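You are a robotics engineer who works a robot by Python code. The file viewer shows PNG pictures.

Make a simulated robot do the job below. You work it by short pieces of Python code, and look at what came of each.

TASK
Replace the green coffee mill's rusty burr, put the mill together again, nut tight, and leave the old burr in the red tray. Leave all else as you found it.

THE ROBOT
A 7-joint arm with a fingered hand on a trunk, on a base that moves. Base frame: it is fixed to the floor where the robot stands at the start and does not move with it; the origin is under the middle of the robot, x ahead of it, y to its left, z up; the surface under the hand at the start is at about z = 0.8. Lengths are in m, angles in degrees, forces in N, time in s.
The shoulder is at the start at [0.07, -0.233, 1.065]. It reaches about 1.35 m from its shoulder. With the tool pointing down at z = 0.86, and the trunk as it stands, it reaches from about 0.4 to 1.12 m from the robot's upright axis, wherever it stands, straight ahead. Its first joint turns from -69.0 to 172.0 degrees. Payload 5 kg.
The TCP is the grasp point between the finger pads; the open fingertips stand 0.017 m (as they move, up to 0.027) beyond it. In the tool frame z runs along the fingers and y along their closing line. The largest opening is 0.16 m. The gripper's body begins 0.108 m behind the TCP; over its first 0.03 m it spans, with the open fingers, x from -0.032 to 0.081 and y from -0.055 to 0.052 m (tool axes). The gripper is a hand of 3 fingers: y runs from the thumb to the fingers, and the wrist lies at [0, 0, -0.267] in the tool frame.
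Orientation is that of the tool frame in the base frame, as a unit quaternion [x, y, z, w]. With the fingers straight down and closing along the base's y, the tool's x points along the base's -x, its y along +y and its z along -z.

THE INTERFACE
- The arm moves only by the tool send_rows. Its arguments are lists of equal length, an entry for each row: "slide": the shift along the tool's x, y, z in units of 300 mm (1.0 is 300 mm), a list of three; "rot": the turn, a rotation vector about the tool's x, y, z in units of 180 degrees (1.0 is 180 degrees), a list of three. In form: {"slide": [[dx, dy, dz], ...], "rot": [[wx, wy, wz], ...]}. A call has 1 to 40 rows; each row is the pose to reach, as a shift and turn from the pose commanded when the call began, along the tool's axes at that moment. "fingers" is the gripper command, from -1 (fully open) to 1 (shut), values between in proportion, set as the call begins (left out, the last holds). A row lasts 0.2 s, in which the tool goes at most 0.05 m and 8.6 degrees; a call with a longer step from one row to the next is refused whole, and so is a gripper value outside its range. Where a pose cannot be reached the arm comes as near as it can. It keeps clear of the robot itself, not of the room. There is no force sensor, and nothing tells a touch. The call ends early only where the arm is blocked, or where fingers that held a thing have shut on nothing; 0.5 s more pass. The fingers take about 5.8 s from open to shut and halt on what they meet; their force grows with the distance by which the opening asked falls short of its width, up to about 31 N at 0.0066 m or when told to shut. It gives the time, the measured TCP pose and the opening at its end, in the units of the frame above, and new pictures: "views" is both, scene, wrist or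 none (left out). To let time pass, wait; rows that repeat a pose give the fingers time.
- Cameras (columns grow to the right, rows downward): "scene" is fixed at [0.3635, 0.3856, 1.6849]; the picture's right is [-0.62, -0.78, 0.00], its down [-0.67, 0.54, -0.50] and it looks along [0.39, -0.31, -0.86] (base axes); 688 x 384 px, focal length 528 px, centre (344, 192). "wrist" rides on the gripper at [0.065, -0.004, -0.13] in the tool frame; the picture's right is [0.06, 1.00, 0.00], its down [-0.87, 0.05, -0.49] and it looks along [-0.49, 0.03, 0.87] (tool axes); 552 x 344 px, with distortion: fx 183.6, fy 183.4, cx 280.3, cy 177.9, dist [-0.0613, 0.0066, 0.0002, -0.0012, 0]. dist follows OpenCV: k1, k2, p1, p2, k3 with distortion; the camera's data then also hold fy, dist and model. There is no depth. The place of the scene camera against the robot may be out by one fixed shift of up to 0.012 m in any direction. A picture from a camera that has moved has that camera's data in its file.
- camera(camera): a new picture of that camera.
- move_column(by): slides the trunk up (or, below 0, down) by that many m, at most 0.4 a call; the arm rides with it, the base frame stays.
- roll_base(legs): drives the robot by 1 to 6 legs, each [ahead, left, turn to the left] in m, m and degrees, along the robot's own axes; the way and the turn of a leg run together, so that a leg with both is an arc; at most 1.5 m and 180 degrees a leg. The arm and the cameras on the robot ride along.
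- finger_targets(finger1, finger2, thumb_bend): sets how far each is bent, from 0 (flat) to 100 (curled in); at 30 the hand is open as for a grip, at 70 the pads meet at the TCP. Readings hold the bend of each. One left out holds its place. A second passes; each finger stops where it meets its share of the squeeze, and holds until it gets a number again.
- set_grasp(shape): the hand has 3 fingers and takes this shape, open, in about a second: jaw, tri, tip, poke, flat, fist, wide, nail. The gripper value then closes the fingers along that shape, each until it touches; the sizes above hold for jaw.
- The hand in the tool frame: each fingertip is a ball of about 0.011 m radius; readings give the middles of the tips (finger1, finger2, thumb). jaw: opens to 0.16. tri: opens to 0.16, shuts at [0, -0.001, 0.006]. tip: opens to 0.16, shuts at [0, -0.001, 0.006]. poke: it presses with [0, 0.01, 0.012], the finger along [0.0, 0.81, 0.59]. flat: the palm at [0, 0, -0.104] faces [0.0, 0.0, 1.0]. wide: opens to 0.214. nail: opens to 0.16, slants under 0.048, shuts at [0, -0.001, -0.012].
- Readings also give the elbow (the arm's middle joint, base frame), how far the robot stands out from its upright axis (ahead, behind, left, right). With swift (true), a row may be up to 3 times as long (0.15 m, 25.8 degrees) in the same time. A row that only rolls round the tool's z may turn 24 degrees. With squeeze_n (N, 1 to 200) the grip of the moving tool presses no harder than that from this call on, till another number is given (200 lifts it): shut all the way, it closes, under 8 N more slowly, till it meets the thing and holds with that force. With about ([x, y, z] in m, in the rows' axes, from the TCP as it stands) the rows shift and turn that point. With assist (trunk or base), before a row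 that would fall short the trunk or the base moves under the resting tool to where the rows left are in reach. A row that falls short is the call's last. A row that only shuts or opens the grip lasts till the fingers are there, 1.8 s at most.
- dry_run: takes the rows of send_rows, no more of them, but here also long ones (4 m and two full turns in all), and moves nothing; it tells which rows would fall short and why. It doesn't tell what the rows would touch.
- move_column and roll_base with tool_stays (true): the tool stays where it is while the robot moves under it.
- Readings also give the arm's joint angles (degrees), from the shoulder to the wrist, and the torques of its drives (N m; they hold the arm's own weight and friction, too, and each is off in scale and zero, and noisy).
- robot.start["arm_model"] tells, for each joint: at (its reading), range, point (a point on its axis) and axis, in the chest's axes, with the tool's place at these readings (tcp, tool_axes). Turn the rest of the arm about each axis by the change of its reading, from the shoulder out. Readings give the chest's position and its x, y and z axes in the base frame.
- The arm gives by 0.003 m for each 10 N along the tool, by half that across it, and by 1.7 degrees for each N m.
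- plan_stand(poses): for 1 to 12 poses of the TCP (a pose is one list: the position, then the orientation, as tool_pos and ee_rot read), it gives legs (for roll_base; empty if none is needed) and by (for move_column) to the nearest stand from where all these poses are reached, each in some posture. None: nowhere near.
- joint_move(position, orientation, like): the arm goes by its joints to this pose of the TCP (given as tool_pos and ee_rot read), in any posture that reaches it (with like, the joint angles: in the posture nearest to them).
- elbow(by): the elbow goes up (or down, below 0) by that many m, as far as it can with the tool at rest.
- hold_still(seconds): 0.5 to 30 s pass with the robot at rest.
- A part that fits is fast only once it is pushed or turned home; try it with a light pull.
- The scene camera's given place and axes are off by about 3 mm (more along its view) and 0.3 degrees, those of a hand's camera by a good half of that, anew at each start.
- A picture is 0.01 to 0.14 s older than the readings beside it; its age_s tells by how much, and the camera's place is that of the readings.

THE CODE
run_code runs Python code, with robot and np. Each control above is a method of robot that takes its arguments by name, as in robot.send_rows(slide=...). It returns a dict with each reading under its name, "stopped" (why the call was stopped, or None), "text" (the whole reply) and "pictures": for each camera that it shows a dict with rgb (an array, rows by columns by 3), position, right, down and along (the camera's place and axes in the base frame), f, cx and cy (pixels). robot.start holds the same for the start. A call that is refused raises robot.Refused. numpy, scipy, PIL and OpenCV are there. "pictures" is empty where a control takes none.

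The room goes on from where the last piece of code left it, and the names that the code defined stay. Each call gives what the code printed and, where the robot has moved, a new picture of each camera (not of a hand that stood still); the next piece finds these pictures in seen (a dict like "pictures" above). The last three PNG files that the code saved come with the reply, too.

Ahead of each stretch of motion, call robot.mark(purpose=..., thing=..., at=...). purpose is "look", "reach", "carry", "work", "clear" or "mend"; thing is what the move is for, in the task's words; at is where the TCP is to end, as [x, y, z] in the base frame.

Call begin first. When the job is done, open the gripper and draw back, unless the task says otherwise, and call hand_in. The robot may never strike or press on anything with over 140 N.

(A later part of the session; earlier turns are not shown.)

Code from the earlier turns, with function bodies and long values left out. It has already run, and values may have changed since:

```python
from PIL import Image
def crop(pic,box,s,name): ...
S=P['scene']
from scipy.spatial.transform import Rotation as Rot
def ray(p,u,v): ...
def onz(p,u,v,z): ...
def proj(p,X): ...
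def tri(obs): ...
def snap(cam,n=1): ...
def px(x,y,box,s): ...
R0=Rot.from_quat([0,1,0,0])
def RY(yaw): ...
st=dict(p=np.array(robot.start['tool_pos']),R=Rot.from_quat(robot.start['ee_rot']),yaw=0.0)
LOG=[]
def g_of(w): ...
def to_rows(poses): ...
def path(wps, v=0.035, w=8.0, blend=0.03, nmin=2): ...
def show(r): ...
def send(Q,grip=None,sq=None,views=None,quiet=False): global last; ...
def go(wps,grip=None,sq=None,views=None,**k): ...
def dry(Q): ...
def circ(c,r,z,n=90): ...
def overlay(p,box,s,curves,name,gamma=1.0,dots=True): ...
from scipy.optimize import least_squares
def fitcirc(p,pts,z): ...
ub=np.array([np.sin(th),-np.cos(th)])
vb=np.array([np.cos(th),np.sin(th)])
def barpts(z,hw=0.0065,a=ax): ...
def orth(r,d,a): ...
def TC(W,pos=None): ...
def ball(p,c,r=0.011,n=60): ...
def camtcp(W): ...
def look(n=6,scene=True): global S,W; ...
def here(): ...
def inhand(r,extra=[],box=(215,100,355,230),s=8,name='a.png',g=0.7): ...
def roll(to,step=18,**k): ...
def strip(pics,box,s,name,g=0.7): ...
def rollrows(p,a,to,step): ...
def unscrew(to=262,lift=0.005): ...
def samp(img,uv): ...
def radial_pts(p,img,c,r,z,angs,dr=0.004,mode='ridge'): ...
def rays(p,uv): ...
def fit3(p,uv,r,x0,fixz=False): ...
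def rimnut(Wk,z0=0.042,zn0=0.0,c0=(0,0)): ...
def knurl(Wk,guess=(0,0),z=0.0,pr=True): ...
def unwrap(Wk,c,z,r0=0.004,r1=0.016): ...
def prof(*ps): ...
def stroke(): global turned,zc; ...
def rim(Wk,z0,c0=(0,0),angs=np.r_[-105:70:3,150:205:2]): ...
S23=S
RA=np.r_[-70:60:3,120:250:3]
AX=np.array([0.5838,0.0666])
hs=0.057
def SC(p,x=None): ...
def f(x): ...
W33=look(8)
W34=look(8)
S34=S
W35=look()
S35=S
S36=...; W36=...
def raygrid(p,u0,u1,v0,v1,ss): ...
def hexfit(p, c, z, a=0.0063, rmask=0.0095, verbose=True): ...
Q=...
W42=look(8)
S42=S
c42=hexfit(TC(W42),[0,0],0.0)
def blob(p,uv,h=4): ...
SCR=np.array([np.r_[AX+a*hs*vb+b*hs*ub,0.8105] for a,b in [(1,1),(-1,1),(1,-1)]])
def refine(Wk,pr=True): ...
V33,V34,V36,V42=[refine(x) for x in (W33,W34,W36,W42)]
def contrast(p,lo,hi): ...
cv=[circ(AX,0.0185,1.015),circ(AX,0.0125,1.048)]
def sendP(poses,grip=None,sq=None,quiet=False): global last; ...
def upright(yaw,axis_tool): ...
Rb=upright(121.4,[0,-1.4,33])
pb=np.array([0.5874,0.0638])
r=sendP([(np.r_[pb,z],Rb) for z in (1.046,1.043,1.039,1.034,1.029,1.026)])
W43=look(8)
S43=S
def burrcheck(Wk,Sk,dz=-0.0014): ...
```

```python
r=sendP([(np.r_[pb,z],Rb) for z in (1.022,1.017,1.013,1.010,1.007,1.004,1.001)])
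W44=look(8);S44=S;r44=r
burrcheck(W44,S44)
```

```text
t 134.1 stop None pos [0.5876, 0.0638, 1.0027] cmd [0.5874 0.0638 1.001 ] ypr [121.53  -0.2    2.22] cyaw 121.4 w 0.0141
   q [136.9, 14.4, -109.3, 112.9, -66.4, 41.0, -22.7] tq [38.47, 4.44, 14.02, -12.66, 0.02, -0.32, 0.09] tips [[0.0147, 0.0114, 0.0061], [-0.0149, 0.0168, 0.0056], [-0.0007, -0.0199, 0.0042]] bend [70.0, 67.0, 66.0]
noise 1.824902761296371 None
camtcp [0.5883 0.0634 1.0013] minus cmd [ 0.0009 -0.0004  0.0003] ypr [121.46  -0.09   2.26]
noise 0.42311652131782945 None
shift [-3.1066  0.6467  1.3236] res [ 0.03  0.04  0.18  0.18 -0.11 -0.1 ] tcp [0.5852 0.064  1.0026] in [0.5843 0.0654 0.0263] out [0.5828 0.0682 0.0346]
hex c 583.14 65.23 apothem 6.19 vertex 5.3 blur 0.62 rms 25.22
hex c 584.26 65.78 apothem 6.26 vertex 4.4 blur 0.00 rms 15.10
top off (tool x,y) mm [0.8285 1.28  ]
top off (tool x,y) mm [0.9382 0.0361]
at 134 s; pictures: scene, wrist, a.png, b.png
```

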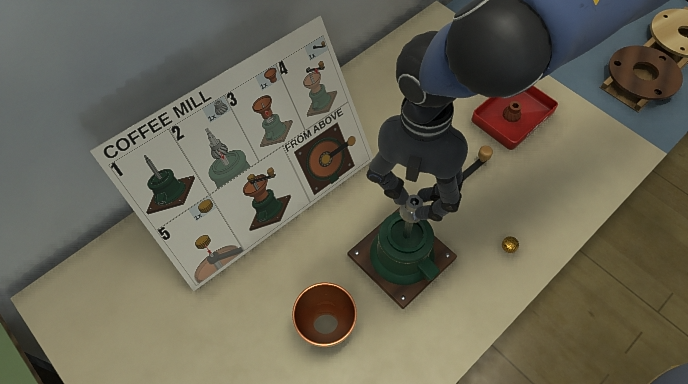

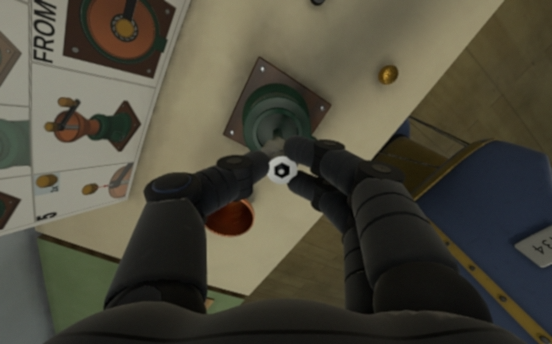

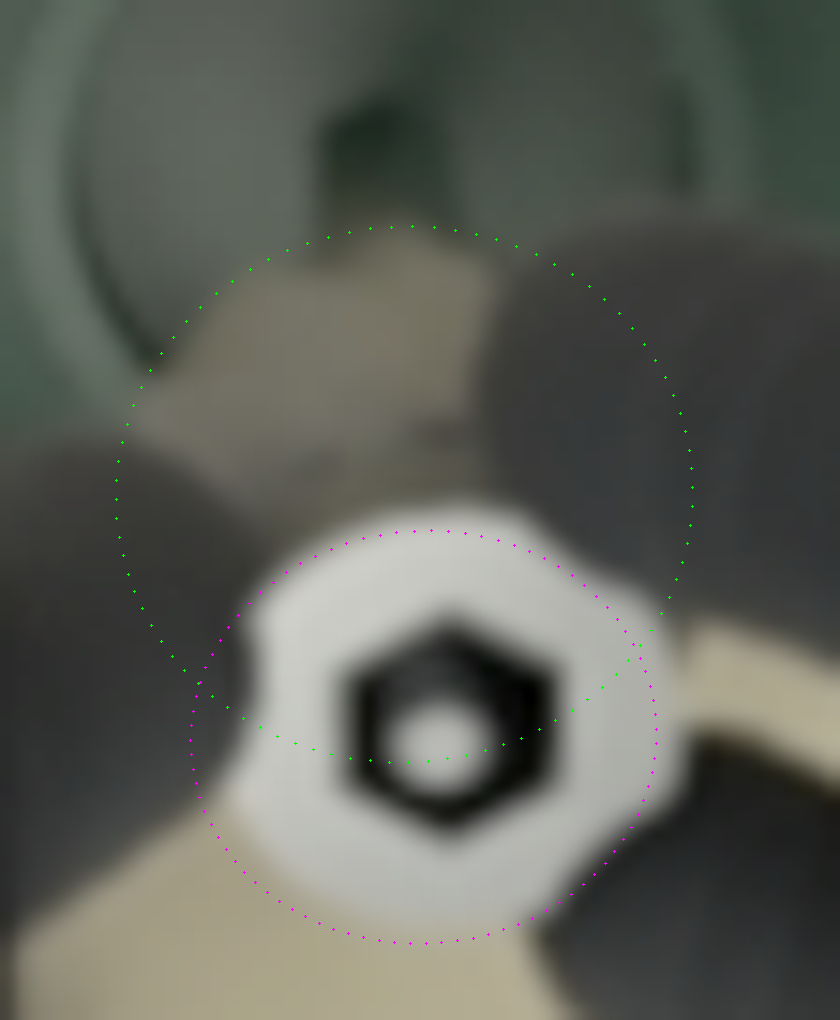

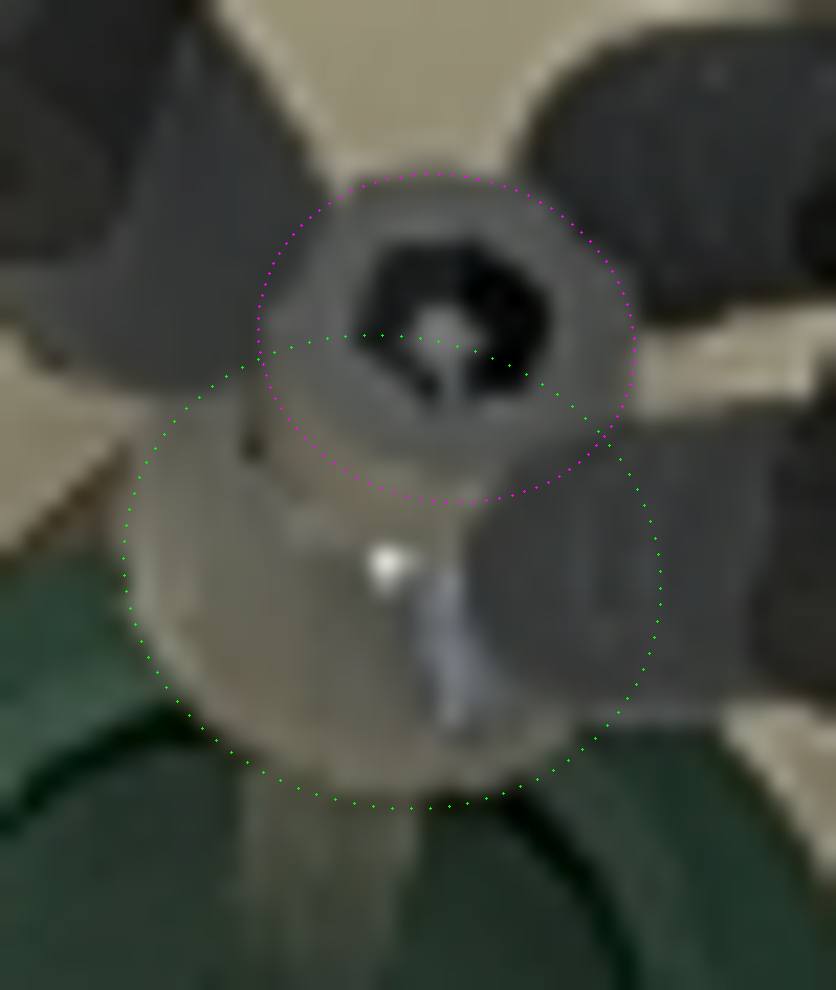

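```python
pb=np.array([0.5876,0.0645])
r=sendP([(np.r_[pb,z],Rb) for z in (0.997,0.990,0.982,0.973,0.964,0.955,0.946,0.937,0.929,0.924,0.921,0.9185)])
W45=look(8);S45=S;r45=r
V=refine(W45)
cv=[circ(AX,0.0185,0.889),circ(AX,0.0125,0.922)]
Image.fromarray(np.hstack([overlay(q,(245,120,315,200),11,cv,None,0.6) for q in (refine(W35),V)])).save('a.png')
Image.fromarray(np.hstack([overlay(SC(q),(380,200,440,260),13,cv,None,0.6) for q in (S35,S45)])).save('b.png')
```

```text
t 136.8 stop None pos [0.5887, 0.0655, 0.9233] cmd [0.5876 0.0645 0.9185] ypr [121.44   0.12   2.56] cyaw 121.4 w 0.0142
   q [131.7, 13.3, -111.6, 115.9, -63.1, 33.7, -19.3] tq [37.38, 0.66, 14.43, -10.54, 1.58, -0.56, 0.0] tips [[0.0147, 0.0114, 0.0061], [-0.0149, 0.0168, 0.0056], [-0.0007, -0.0199, 0.0042]] bend [70.0, 67.0, 66.0]
noise 2.2210839382097722 None
camtcp [0.5882 0.0649 0.9236] minus cmd [0.0006 0.0004 0.0051] ypr [121.43   0.16   2.53]
noise 0.42355938105620156 None
shift [-2.3867  0.7575  0.0466] res [ 0.02  0.09  0.07  0.07 -0.04 -0.11] tcp [0.5858 0.0656 0.9237] in [0.5854 0.0658 0.0272] out [0.5793 0.0701 0.0391]
shift [-2.2512 -1.2323  0.894 ] res [ 0.03  0.02  0.16  0.34 -0.11 -0.36] tcp [0.5826 0.067  0.924 ] in [0.5876 0.0637 0.0297] out [0.5842 0.0665 0.0328]
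at 137 s; pictures: scene, wrist, a.png, b.png
```

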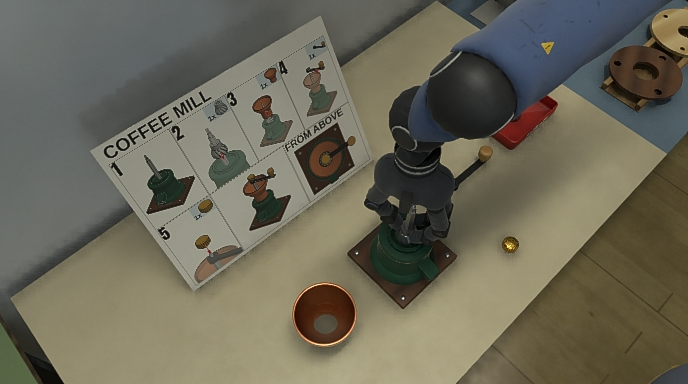

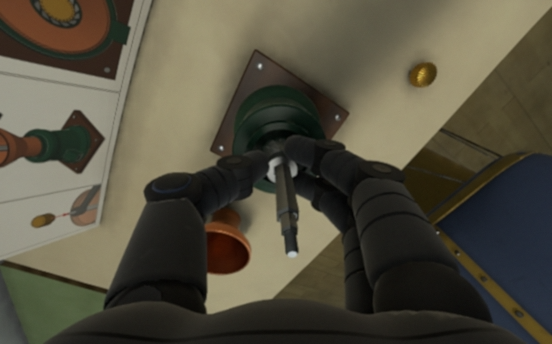

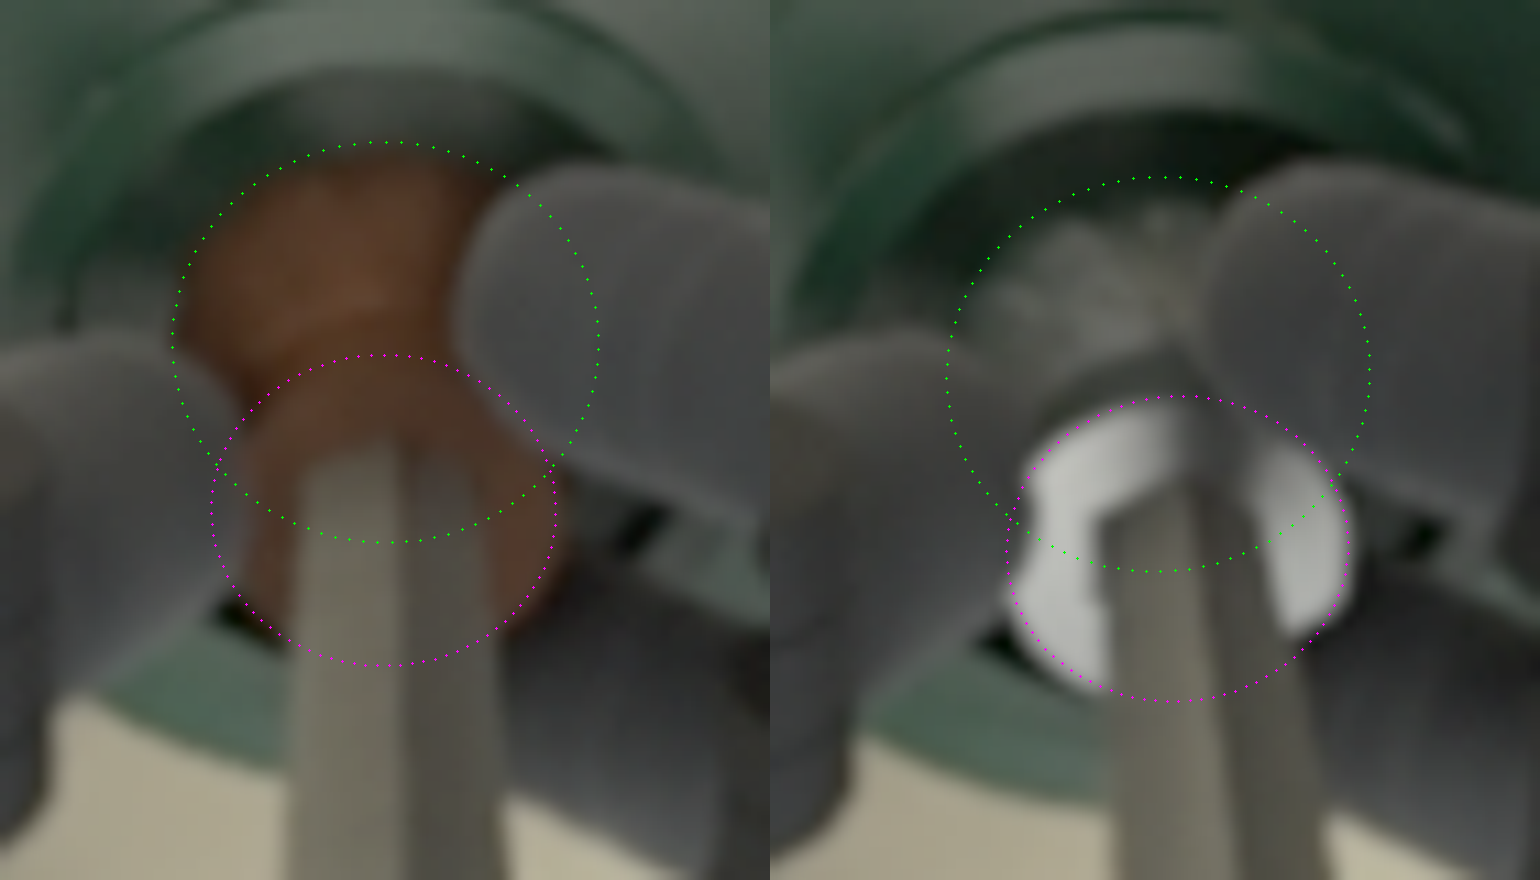

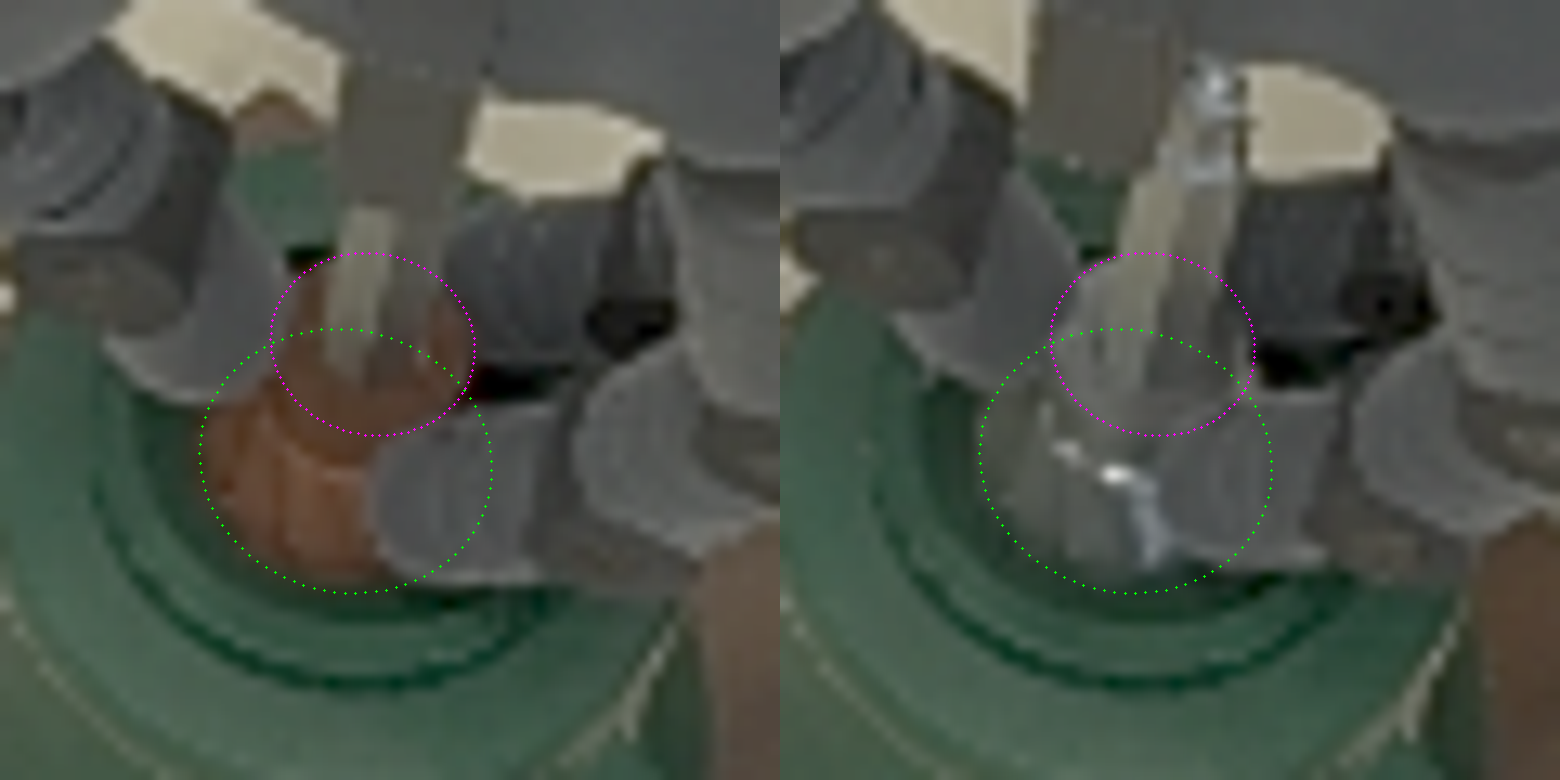

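```python
robot.mark(purpose='clear',thing='new burr',at=[0.585,0.0655,1.05])
r=sendP([(np.r_[pb,z],Rb) for z in (0.92,0.9215,0.9225)],grip=0.118)
W46=look(4);S46=S
robot.mark(purpose='reach',thing='hopper',at=[0.568,0.2495,0.874])
if r['grip_width']>0.03:
    Q=path([(0.585,0.0655,0.96,122),(0.585,0.0655,1.065,124),(0.568,0.2495,1.045,124),(0.568,0.2495,0.908,124)],v=0.028,blend=0.025)
    dry(Q);r=send(Q)
    W47=look(6);S47=S;r47=r
    c=rim(W47,0.034,angs=np.r_[0:360:3])
    inhand(r,[circ(c[:2],0.047,c[2])],box=(170,85,390,225),s=6)
strip([S34,S46],(380,195,440,260),13,'b.png',0.6)
```

```text
t 137.9 stop None pos [0.5876, 0.0665, 0.9243] cmd [0.5876 0.0645 0.9225] ypr [121.43   0.01   2.36] cyaw 121.4 w 0.0561
   q [131.8, 13.6, -111.5, 116.0, -63.0, 33.7, -19.3] tq [40.31, 4.02, 14.21, -10.08, 0.05, -0.09, -0.01] tips [[0.0149, 0.0371, 0.0063], [-0.0152, 0.0385, 0.005], [0.0001, -0.0414, 0.0051]] bend [57.0, 56.0, 56.0]
noise 5.767105362568817 None
camtcp [0.589  0.0656 0.9239] minus cmd [0.0014 0.0011 0.0014] ypr [121.45  -0.03   2.3 ]
noise 0.422935466125646 None
every row is in reach
fingertips at the last pose, as now bent (base frame): [[0.533, 0.209, 0.903], [0.517, 0.234, 0.903], [0.615, 0.283, 0.905]]
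t 142.4 stop None pos [0.567, 0.2512, 0.9097] cmd [0.568  0.2495 0.908 ] ypr [124.21   0.1   -0.05] cyaw 124.0 w 0.1166
   q [129.5, -3.6, -106.9, 104.3, -60.8, 33.2, -13.6] tq [39.94, 13.59, 14.75, -10.89, 0.15, -0.16, -0.03] tips [[0.0148, 0.0692, 0.0075], [-0.0149, 0.0693, 0.0056], [0.0, -0.0712, 0.0048]] bend [41.0, 41.0, 41.0]
noise 1.9233856983969568 None
camtcp [0.567  0.2504 0.9105] minus cmd [-0.001   0.0009  0.0025] ypr [124.2    0.15  -0.09]
noise 0.4237902737403101 None
rim [ 2.7083 -2.2056 36.5851] 0.09 120 world [0.5705 0.2494 0.8739] cmdframe [0.5713 0.2485 0.8714]
at 142 s; pictures: scene, wrist, a.png, b.png
```

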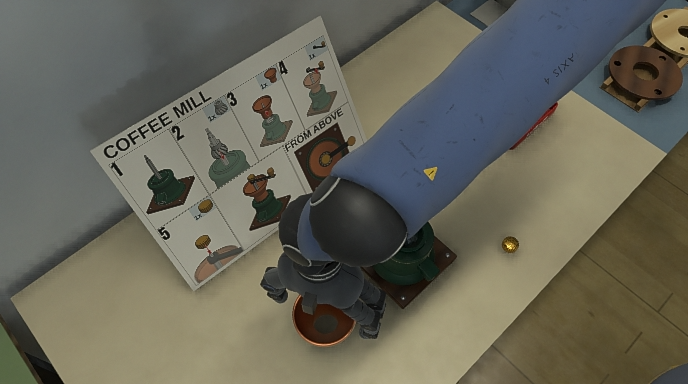

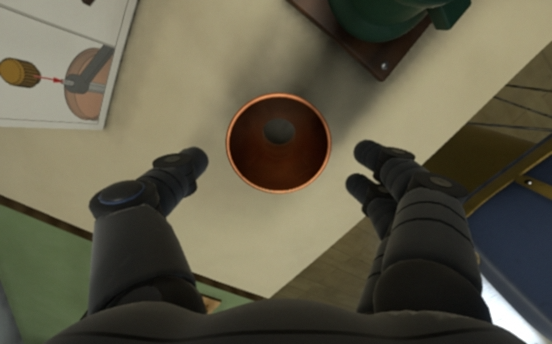

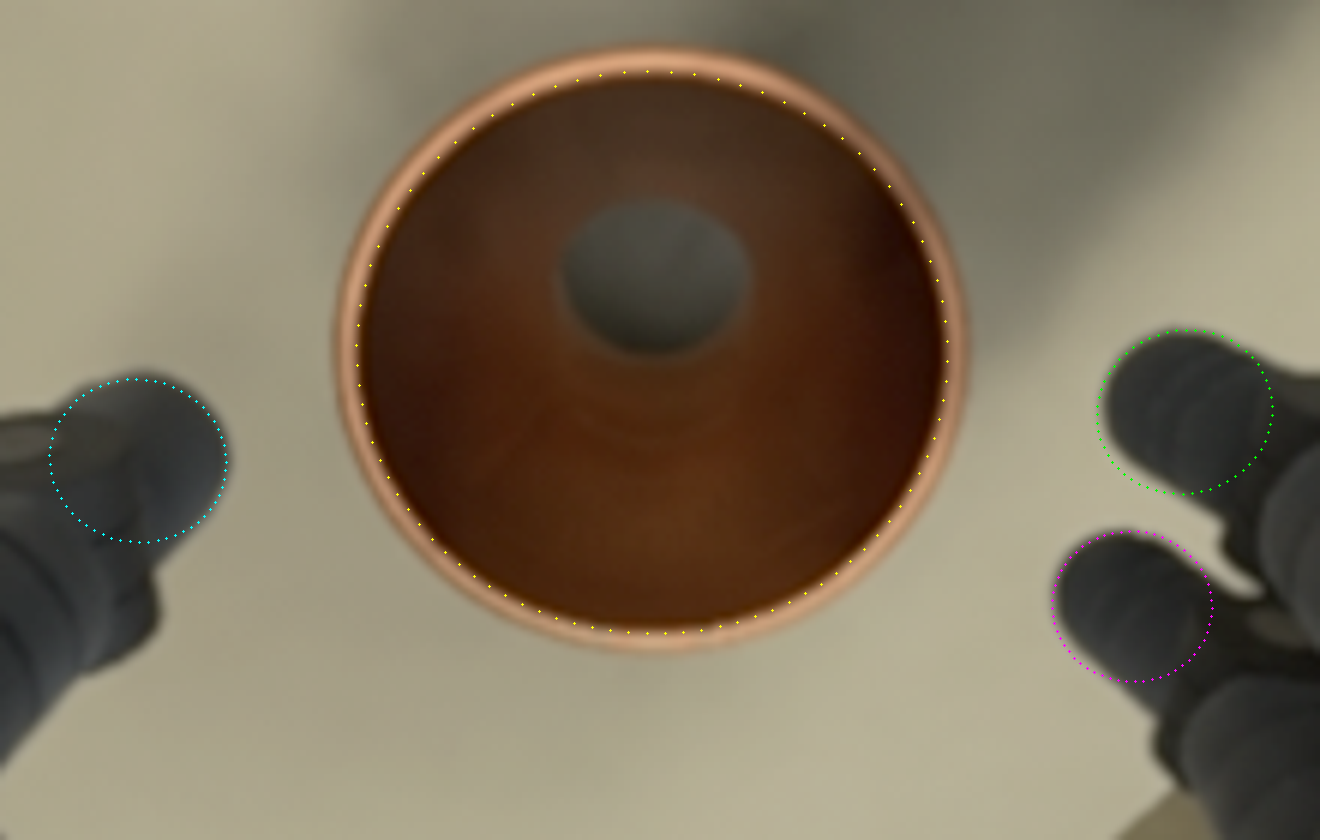

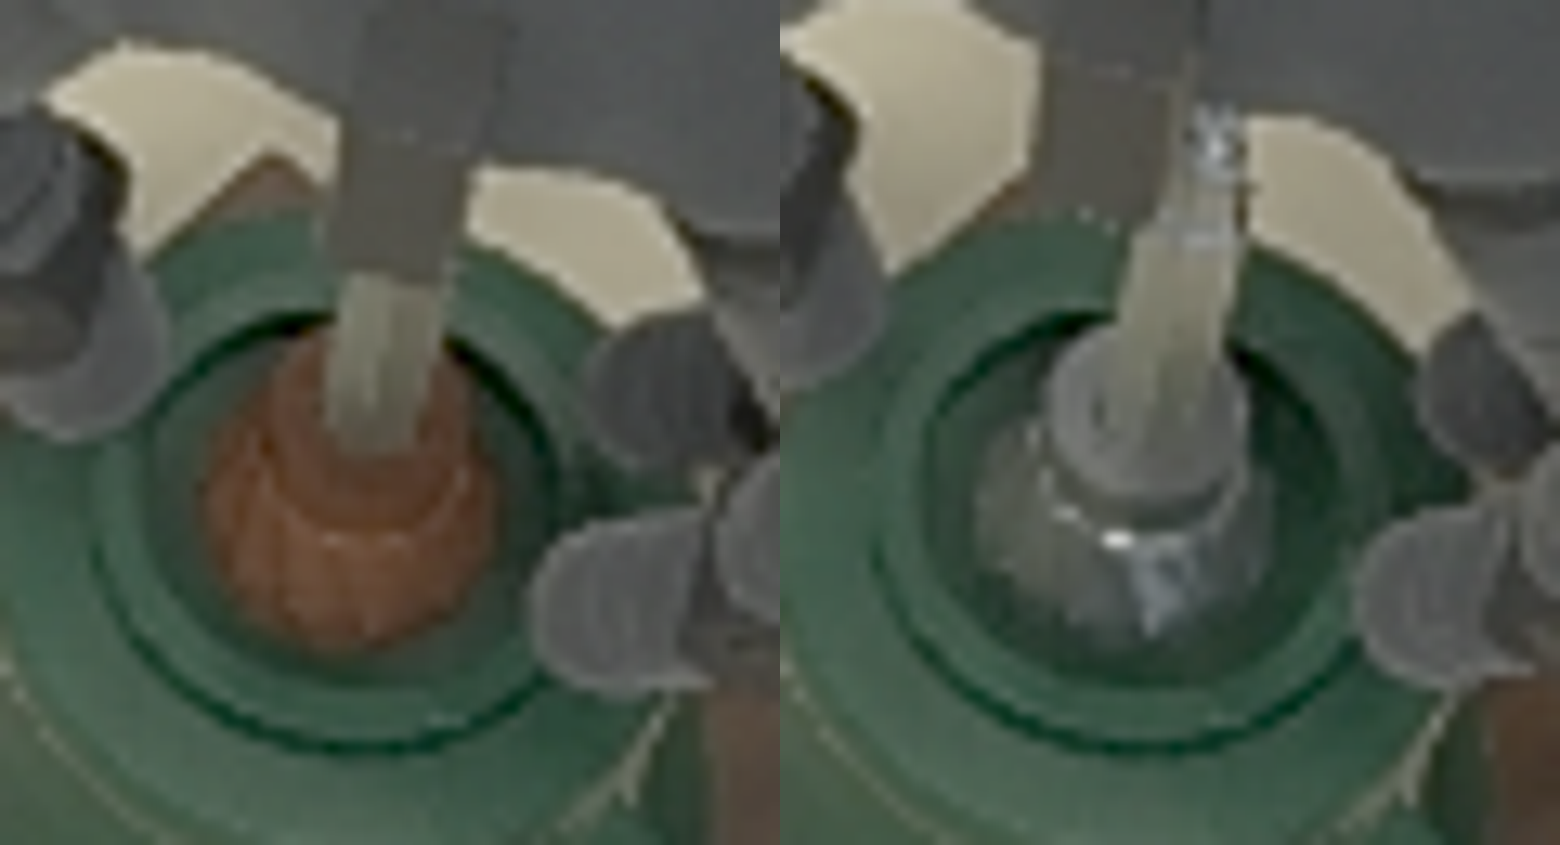

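```python
r=go([(0.5692,0.2485,0.872,124)],v=0.015)
W48=look(4);c=rim(W48,0.0,angs=RA)
if np.hypot(c[0]-0.0009,c[1]+0.0017)<0.0022 and abs(c[2]+0.001)<0.002:
    r=send([here()],grip=0,sq=15)
    W49=look(6);S49=S;c=rim(W49,0.0,angs=RA)
inhand(r,[circ(c[:2],0.047,c[2])],box=(170,85,390,245),s=6)
```

```text
t 143.6 stop None pos [0.5704, 0.2501, 0.8732] cmd [0.5692 0.2485 0.872 ] ypr [124.21   0.1   -0.05] cyaw 124.0 w 0.1166
   q [126.8, -4.1, -108.2, 104.9, -60.0, 29.9, -13.0] tq [41.13, 12.95, 14.99, -9.93, 0.16, -0.28, 0.1] tips [[0.0148, 0.0692, 0.0075], [-0.0149, 0.0693, 0.0056], [0.0, -0.0712, 0.0048]] bend [41.0, 41.0, 41.0]
noise 1.0820347527215446 None
camtcp [0.57   0.249  0.8728] minus cmd [0.0008 0.0005 0.0008] ypr [124.18   0.04   0.04]
noise 0.42383064841731266 None
rim [ 0.6354 -0.2482 -2.2625] 0.09 88 world [0.5706 0.2486 0.875 ] cmdframe [0.5698 0.2481 0.8743]
t 145.4 stop None pos [0.5706, 0.2501, 0.8735] cmd [0.5692 0.2485 0.872 ] ypr [124.21   0.15  -0.21] cyaw 124.0 w 0.09
   q [126.8, -4.1, -108.2, 104.9, -60.0, 29.9, -13.0] tq [41.11, 13.0, 14.22, -9.97, 0.05, -0.21, 0.07] tips [[0.0152, 0.0535, 0.0076], [-0.014, 0.0544, 0.0052], [0.0, -0.0584, 0.0057]] bend [48.0, 48.0, 47.0]
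noise 4.359908991861962 None
camtcp [0.5703 0.2489 0.873 ] minus cmd [0.0011 0.0004 0.001 ] ypr [124.15   0.04  -0.01]
noise 0.4238192930394057 None
rim [ 0.5543 -0.7133 -1.9847] 0.1 88 world [0.5712 0.2488 0.875 ] cmdframe [0.5701 0.2484 0.874 ]
at 145 s; pictures: scene, wrist, a.png
```

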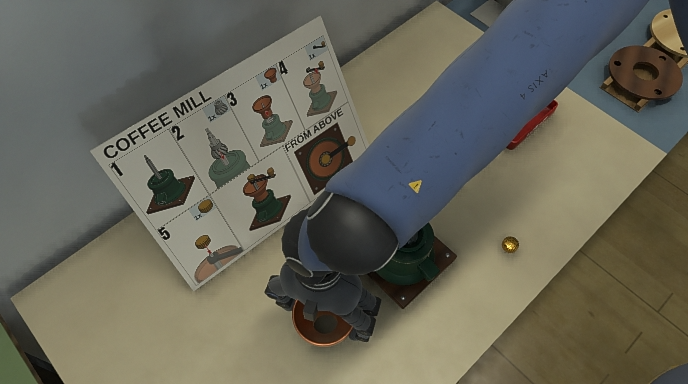

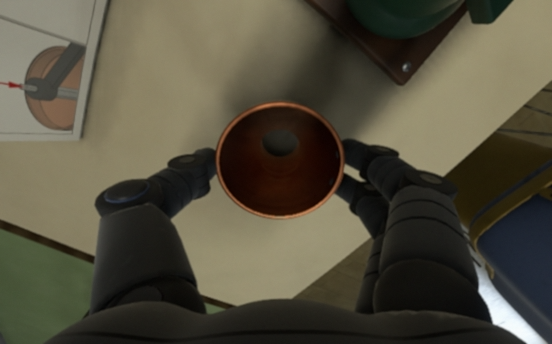

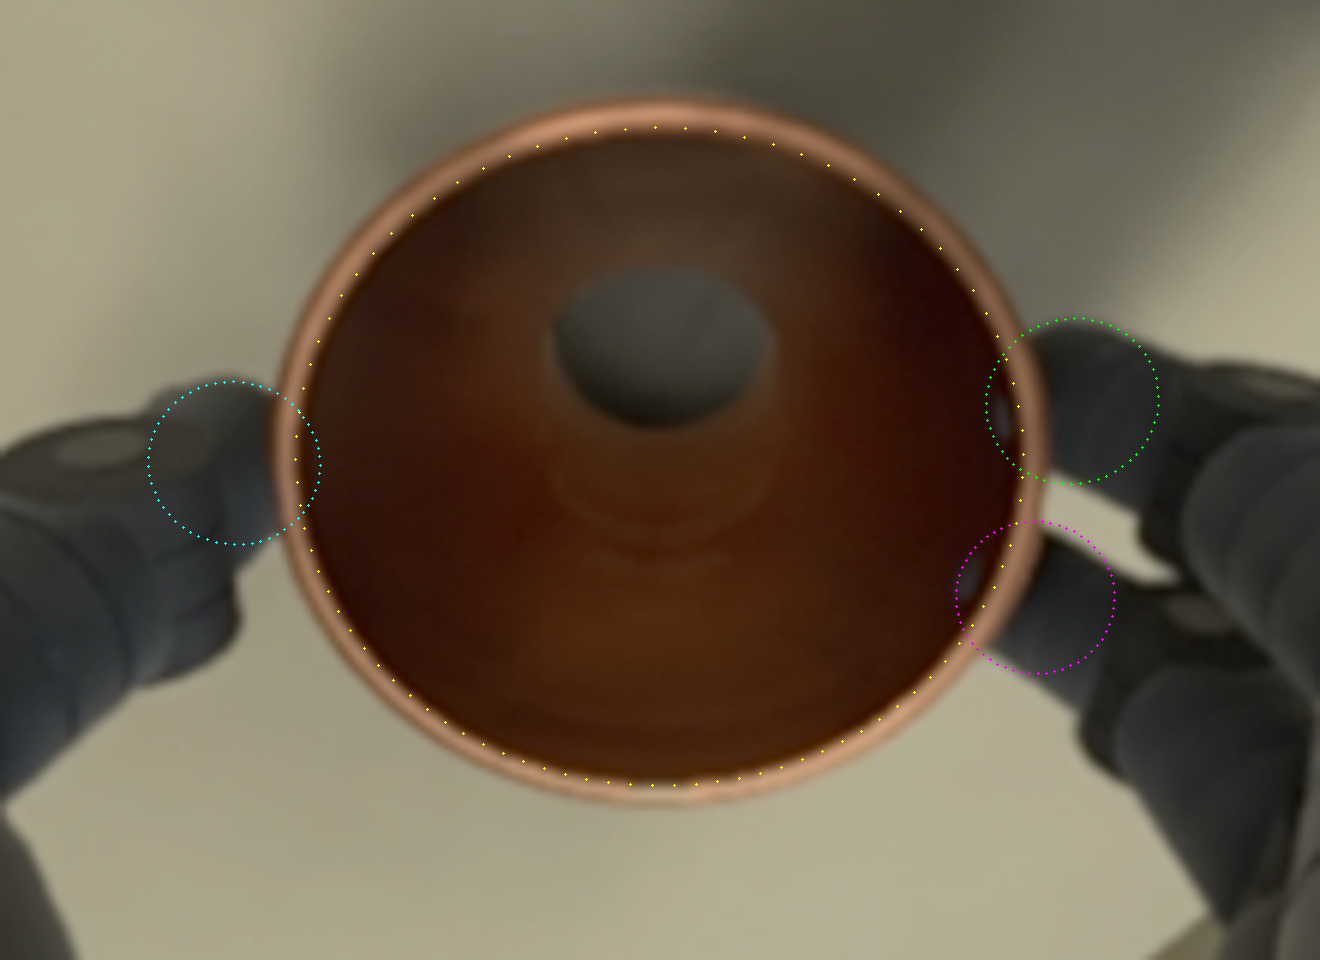

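```python
robot.mark(purpose='carry',thing='hopper',at=[0.584,0.066,0.962])
Q=path([(0.5692,0.2485,1.115,124),(0.584,0.066,1.13,124),(0.584,0.066,1.0,124)],v=0.026,blend=0.025)
dry(Q);r=send(Q)
W50=look(6);S50=S;r50=r
c=rim(W50,-0.002,angs=RA)
inhand(r,[circ(c[:2],0.047,c[2]),circ(c[:2],0.003,-0.0005)],box=(205,45,355,230),s=6)
def scenerim(Sk,z,c=None):
    p=SC(Sk);c=[*AX,z] if c is None else c
    for it in range(2):
        uv=radial_pts(p,Sk['rgb'][...,0].astype(float),c,0.047,z,np.arange(0,360,4),0.004,'rise')
        x,e=fit3(p,uv,0.047,[c[0],c[1],z],True);c=x
    print('scene rim',x,e,'off mm',(x[:2]-AX)*1e3);return x
scenerim(S23,0.964);scenerim(S50,camtcp(W50)[0][2]-c[2])
overlay(SC(S50),(360,140,470,280),8,[circ(AX,0.047,camtcp(W50)[0][2]-c[2])],'b.png',0.6);
```

```text
every row is in reach
fingertips at the last pose, as now bent (base frame): [[0.548, 0.025, 0.995], [0.532, 0.05, 0.996], [0.634, 0.101, 0.997]]
t 150.5 stop None pos [0.5835, 0.0661, 1.0033] cmd [0.584 0.066 1.   ] ypr [124.05   0.2   -0.11] cyaw 124.0 w 0.0897
   q [137.8, 15.1, -109.2, 114.9, -64.5, 38.9, -23.3] tq [38.84, 3.88, 14.4, -12.89, 0.21, -0.23, 0.04] tips [[0.0153, 0.0532, 0.0061], [-0.014, 0.0544, 0.0052], [0.0, -0.0584, 0.0057]] bend [48.0, 48.0, 47.0]
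noise 3.2750317274626637 None
camtcp [0.5844 0.0649 1.0032] minus cmd [ 0.0004 -0.0011  0.0032] ypr [124.14   0.18  -0.05]
noise 0.4232294442425711 None
rim [ 0.5317 -0.7375 -1.9139] 0.1 88 world [0.5853 0.0649 1.0051] cmdframe [0.5849 0.066  1.0019]
scene rim [0.5838 0.0667 0.047 ] 0.00012800085419476664 off mm [0.0023 0.0972]
scene rim [0.5834 0.0663 0.0471] 0.00014669477589667954 off mm [-0.4213 -0.2911]
at 150 s; pictures: scene, wrist, a.png, b.png
```

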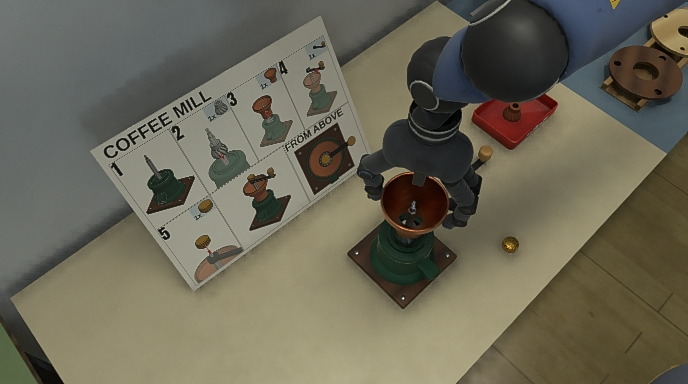

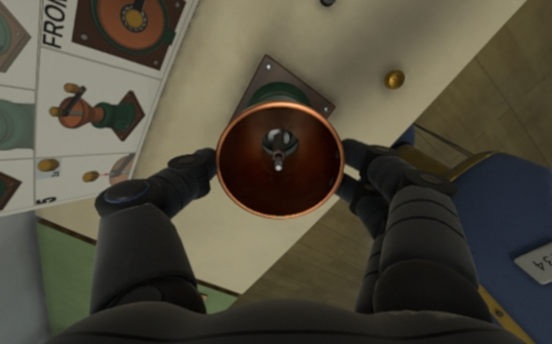

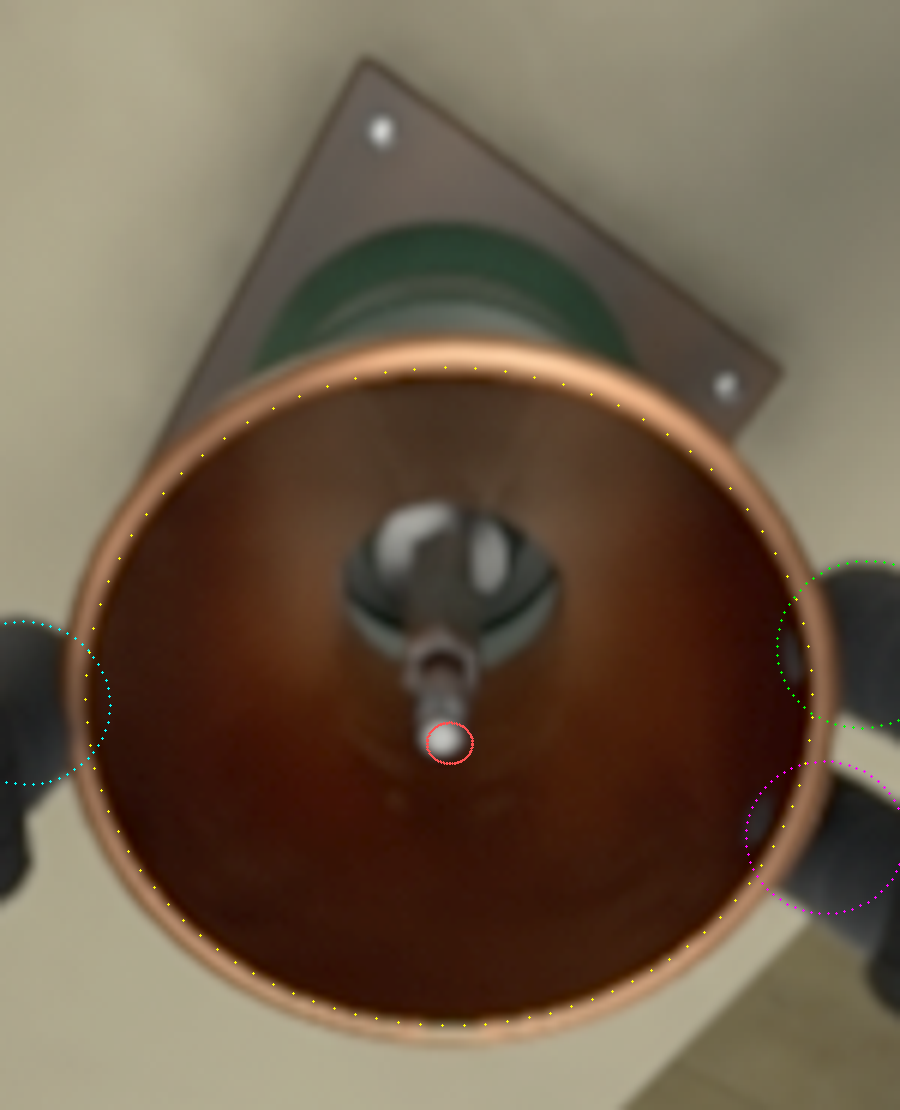

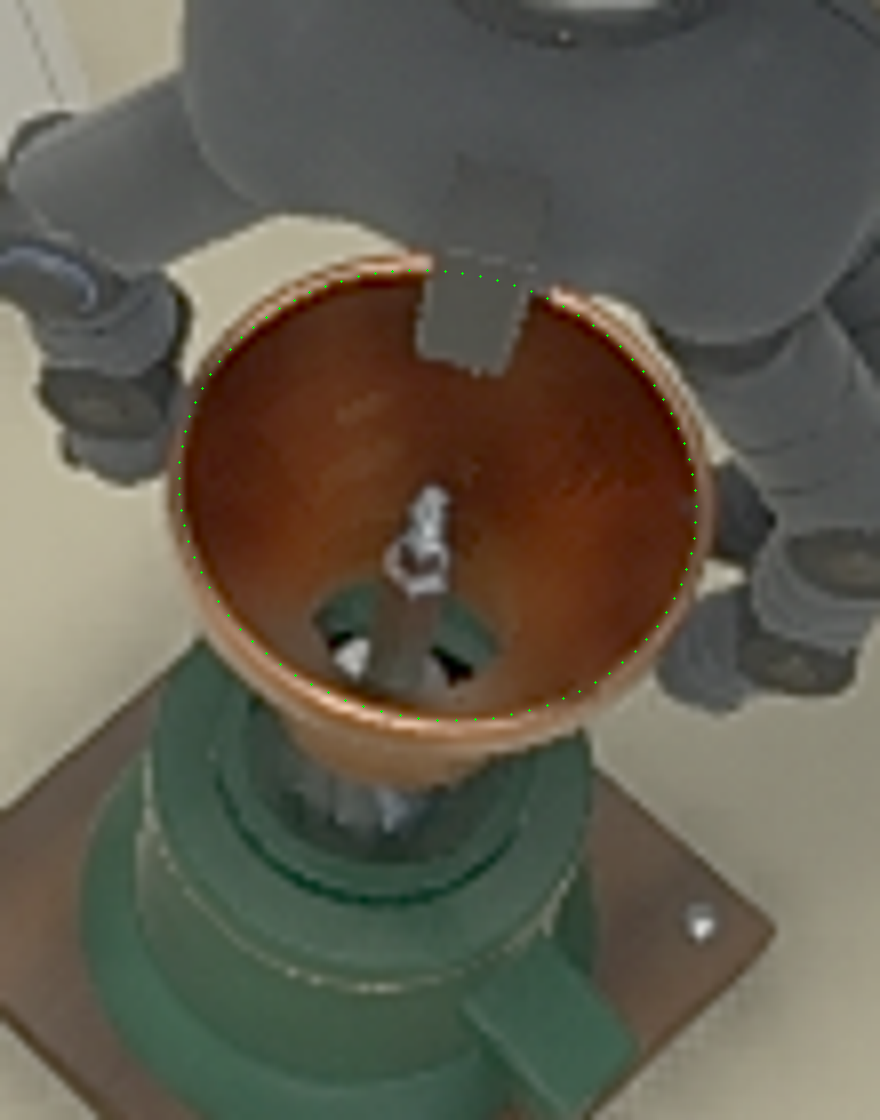

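```python
r=send([[0.5845,0.0663,z,124] for z in (0.995,0.986,0.977,0.971,0.967,0.963,0.960,0.957)])
W51=look(6);S51=S;r51=r
c=rim(W51,-0.002,angs=RA);scenerim(S51,0.964)
inhand(r,[circ(c[:2],0.047,c[2]),circ(c[:2],0.003,c[2]-0.0377),circ(c[:2],0.0125,c[2]+0.042)],box=(205,45,355,230),s=6)
strip([S23,S51],(370,175,450,270),10,'b.png',0.6)
```

```text
t 152.5 stop None pos [0.5861, 0.0675, 0.9625] cmd [0.5845 0.0663 0.957 ] ypr [124.05   0.2   -0.11] cyaw 124 w 0.0891
   q [134.8, 14.6, -110.3, 116.5, -63.0, 34.8, -21.6] tq [34.62, 2.53, 11.26, -10.12, 0.0, -0.6, 0.1] tips [[0.0153, 0.0532, 0.0061], [-0.014, 0.0544, 0.0052], [0.0, -0.0584, 0.0057]] bend [48.0, 48.0, 47.0]
noise 4.5453144850538205 None
camtcp [0.5865 0.0661 0.9614] minus cmd [ 0.002  -0.0002  0.0044] ypr [124.12   0.11  -0.03]
noise 0.4248337067990956 None
rim [ 0.4475 -0.7779 -2.7042] 0.08 88 world [0.5874 0.0662 0.9641] cmdframe [0.5854 0.0664 0.9597]
scene rim [0.5847 0.0665 0.047 ] 0.00024470822300534656 off mm [ 0.8782 -0.0839]
at 153 s; pictures: scene, wrist, a.png, b.png
```

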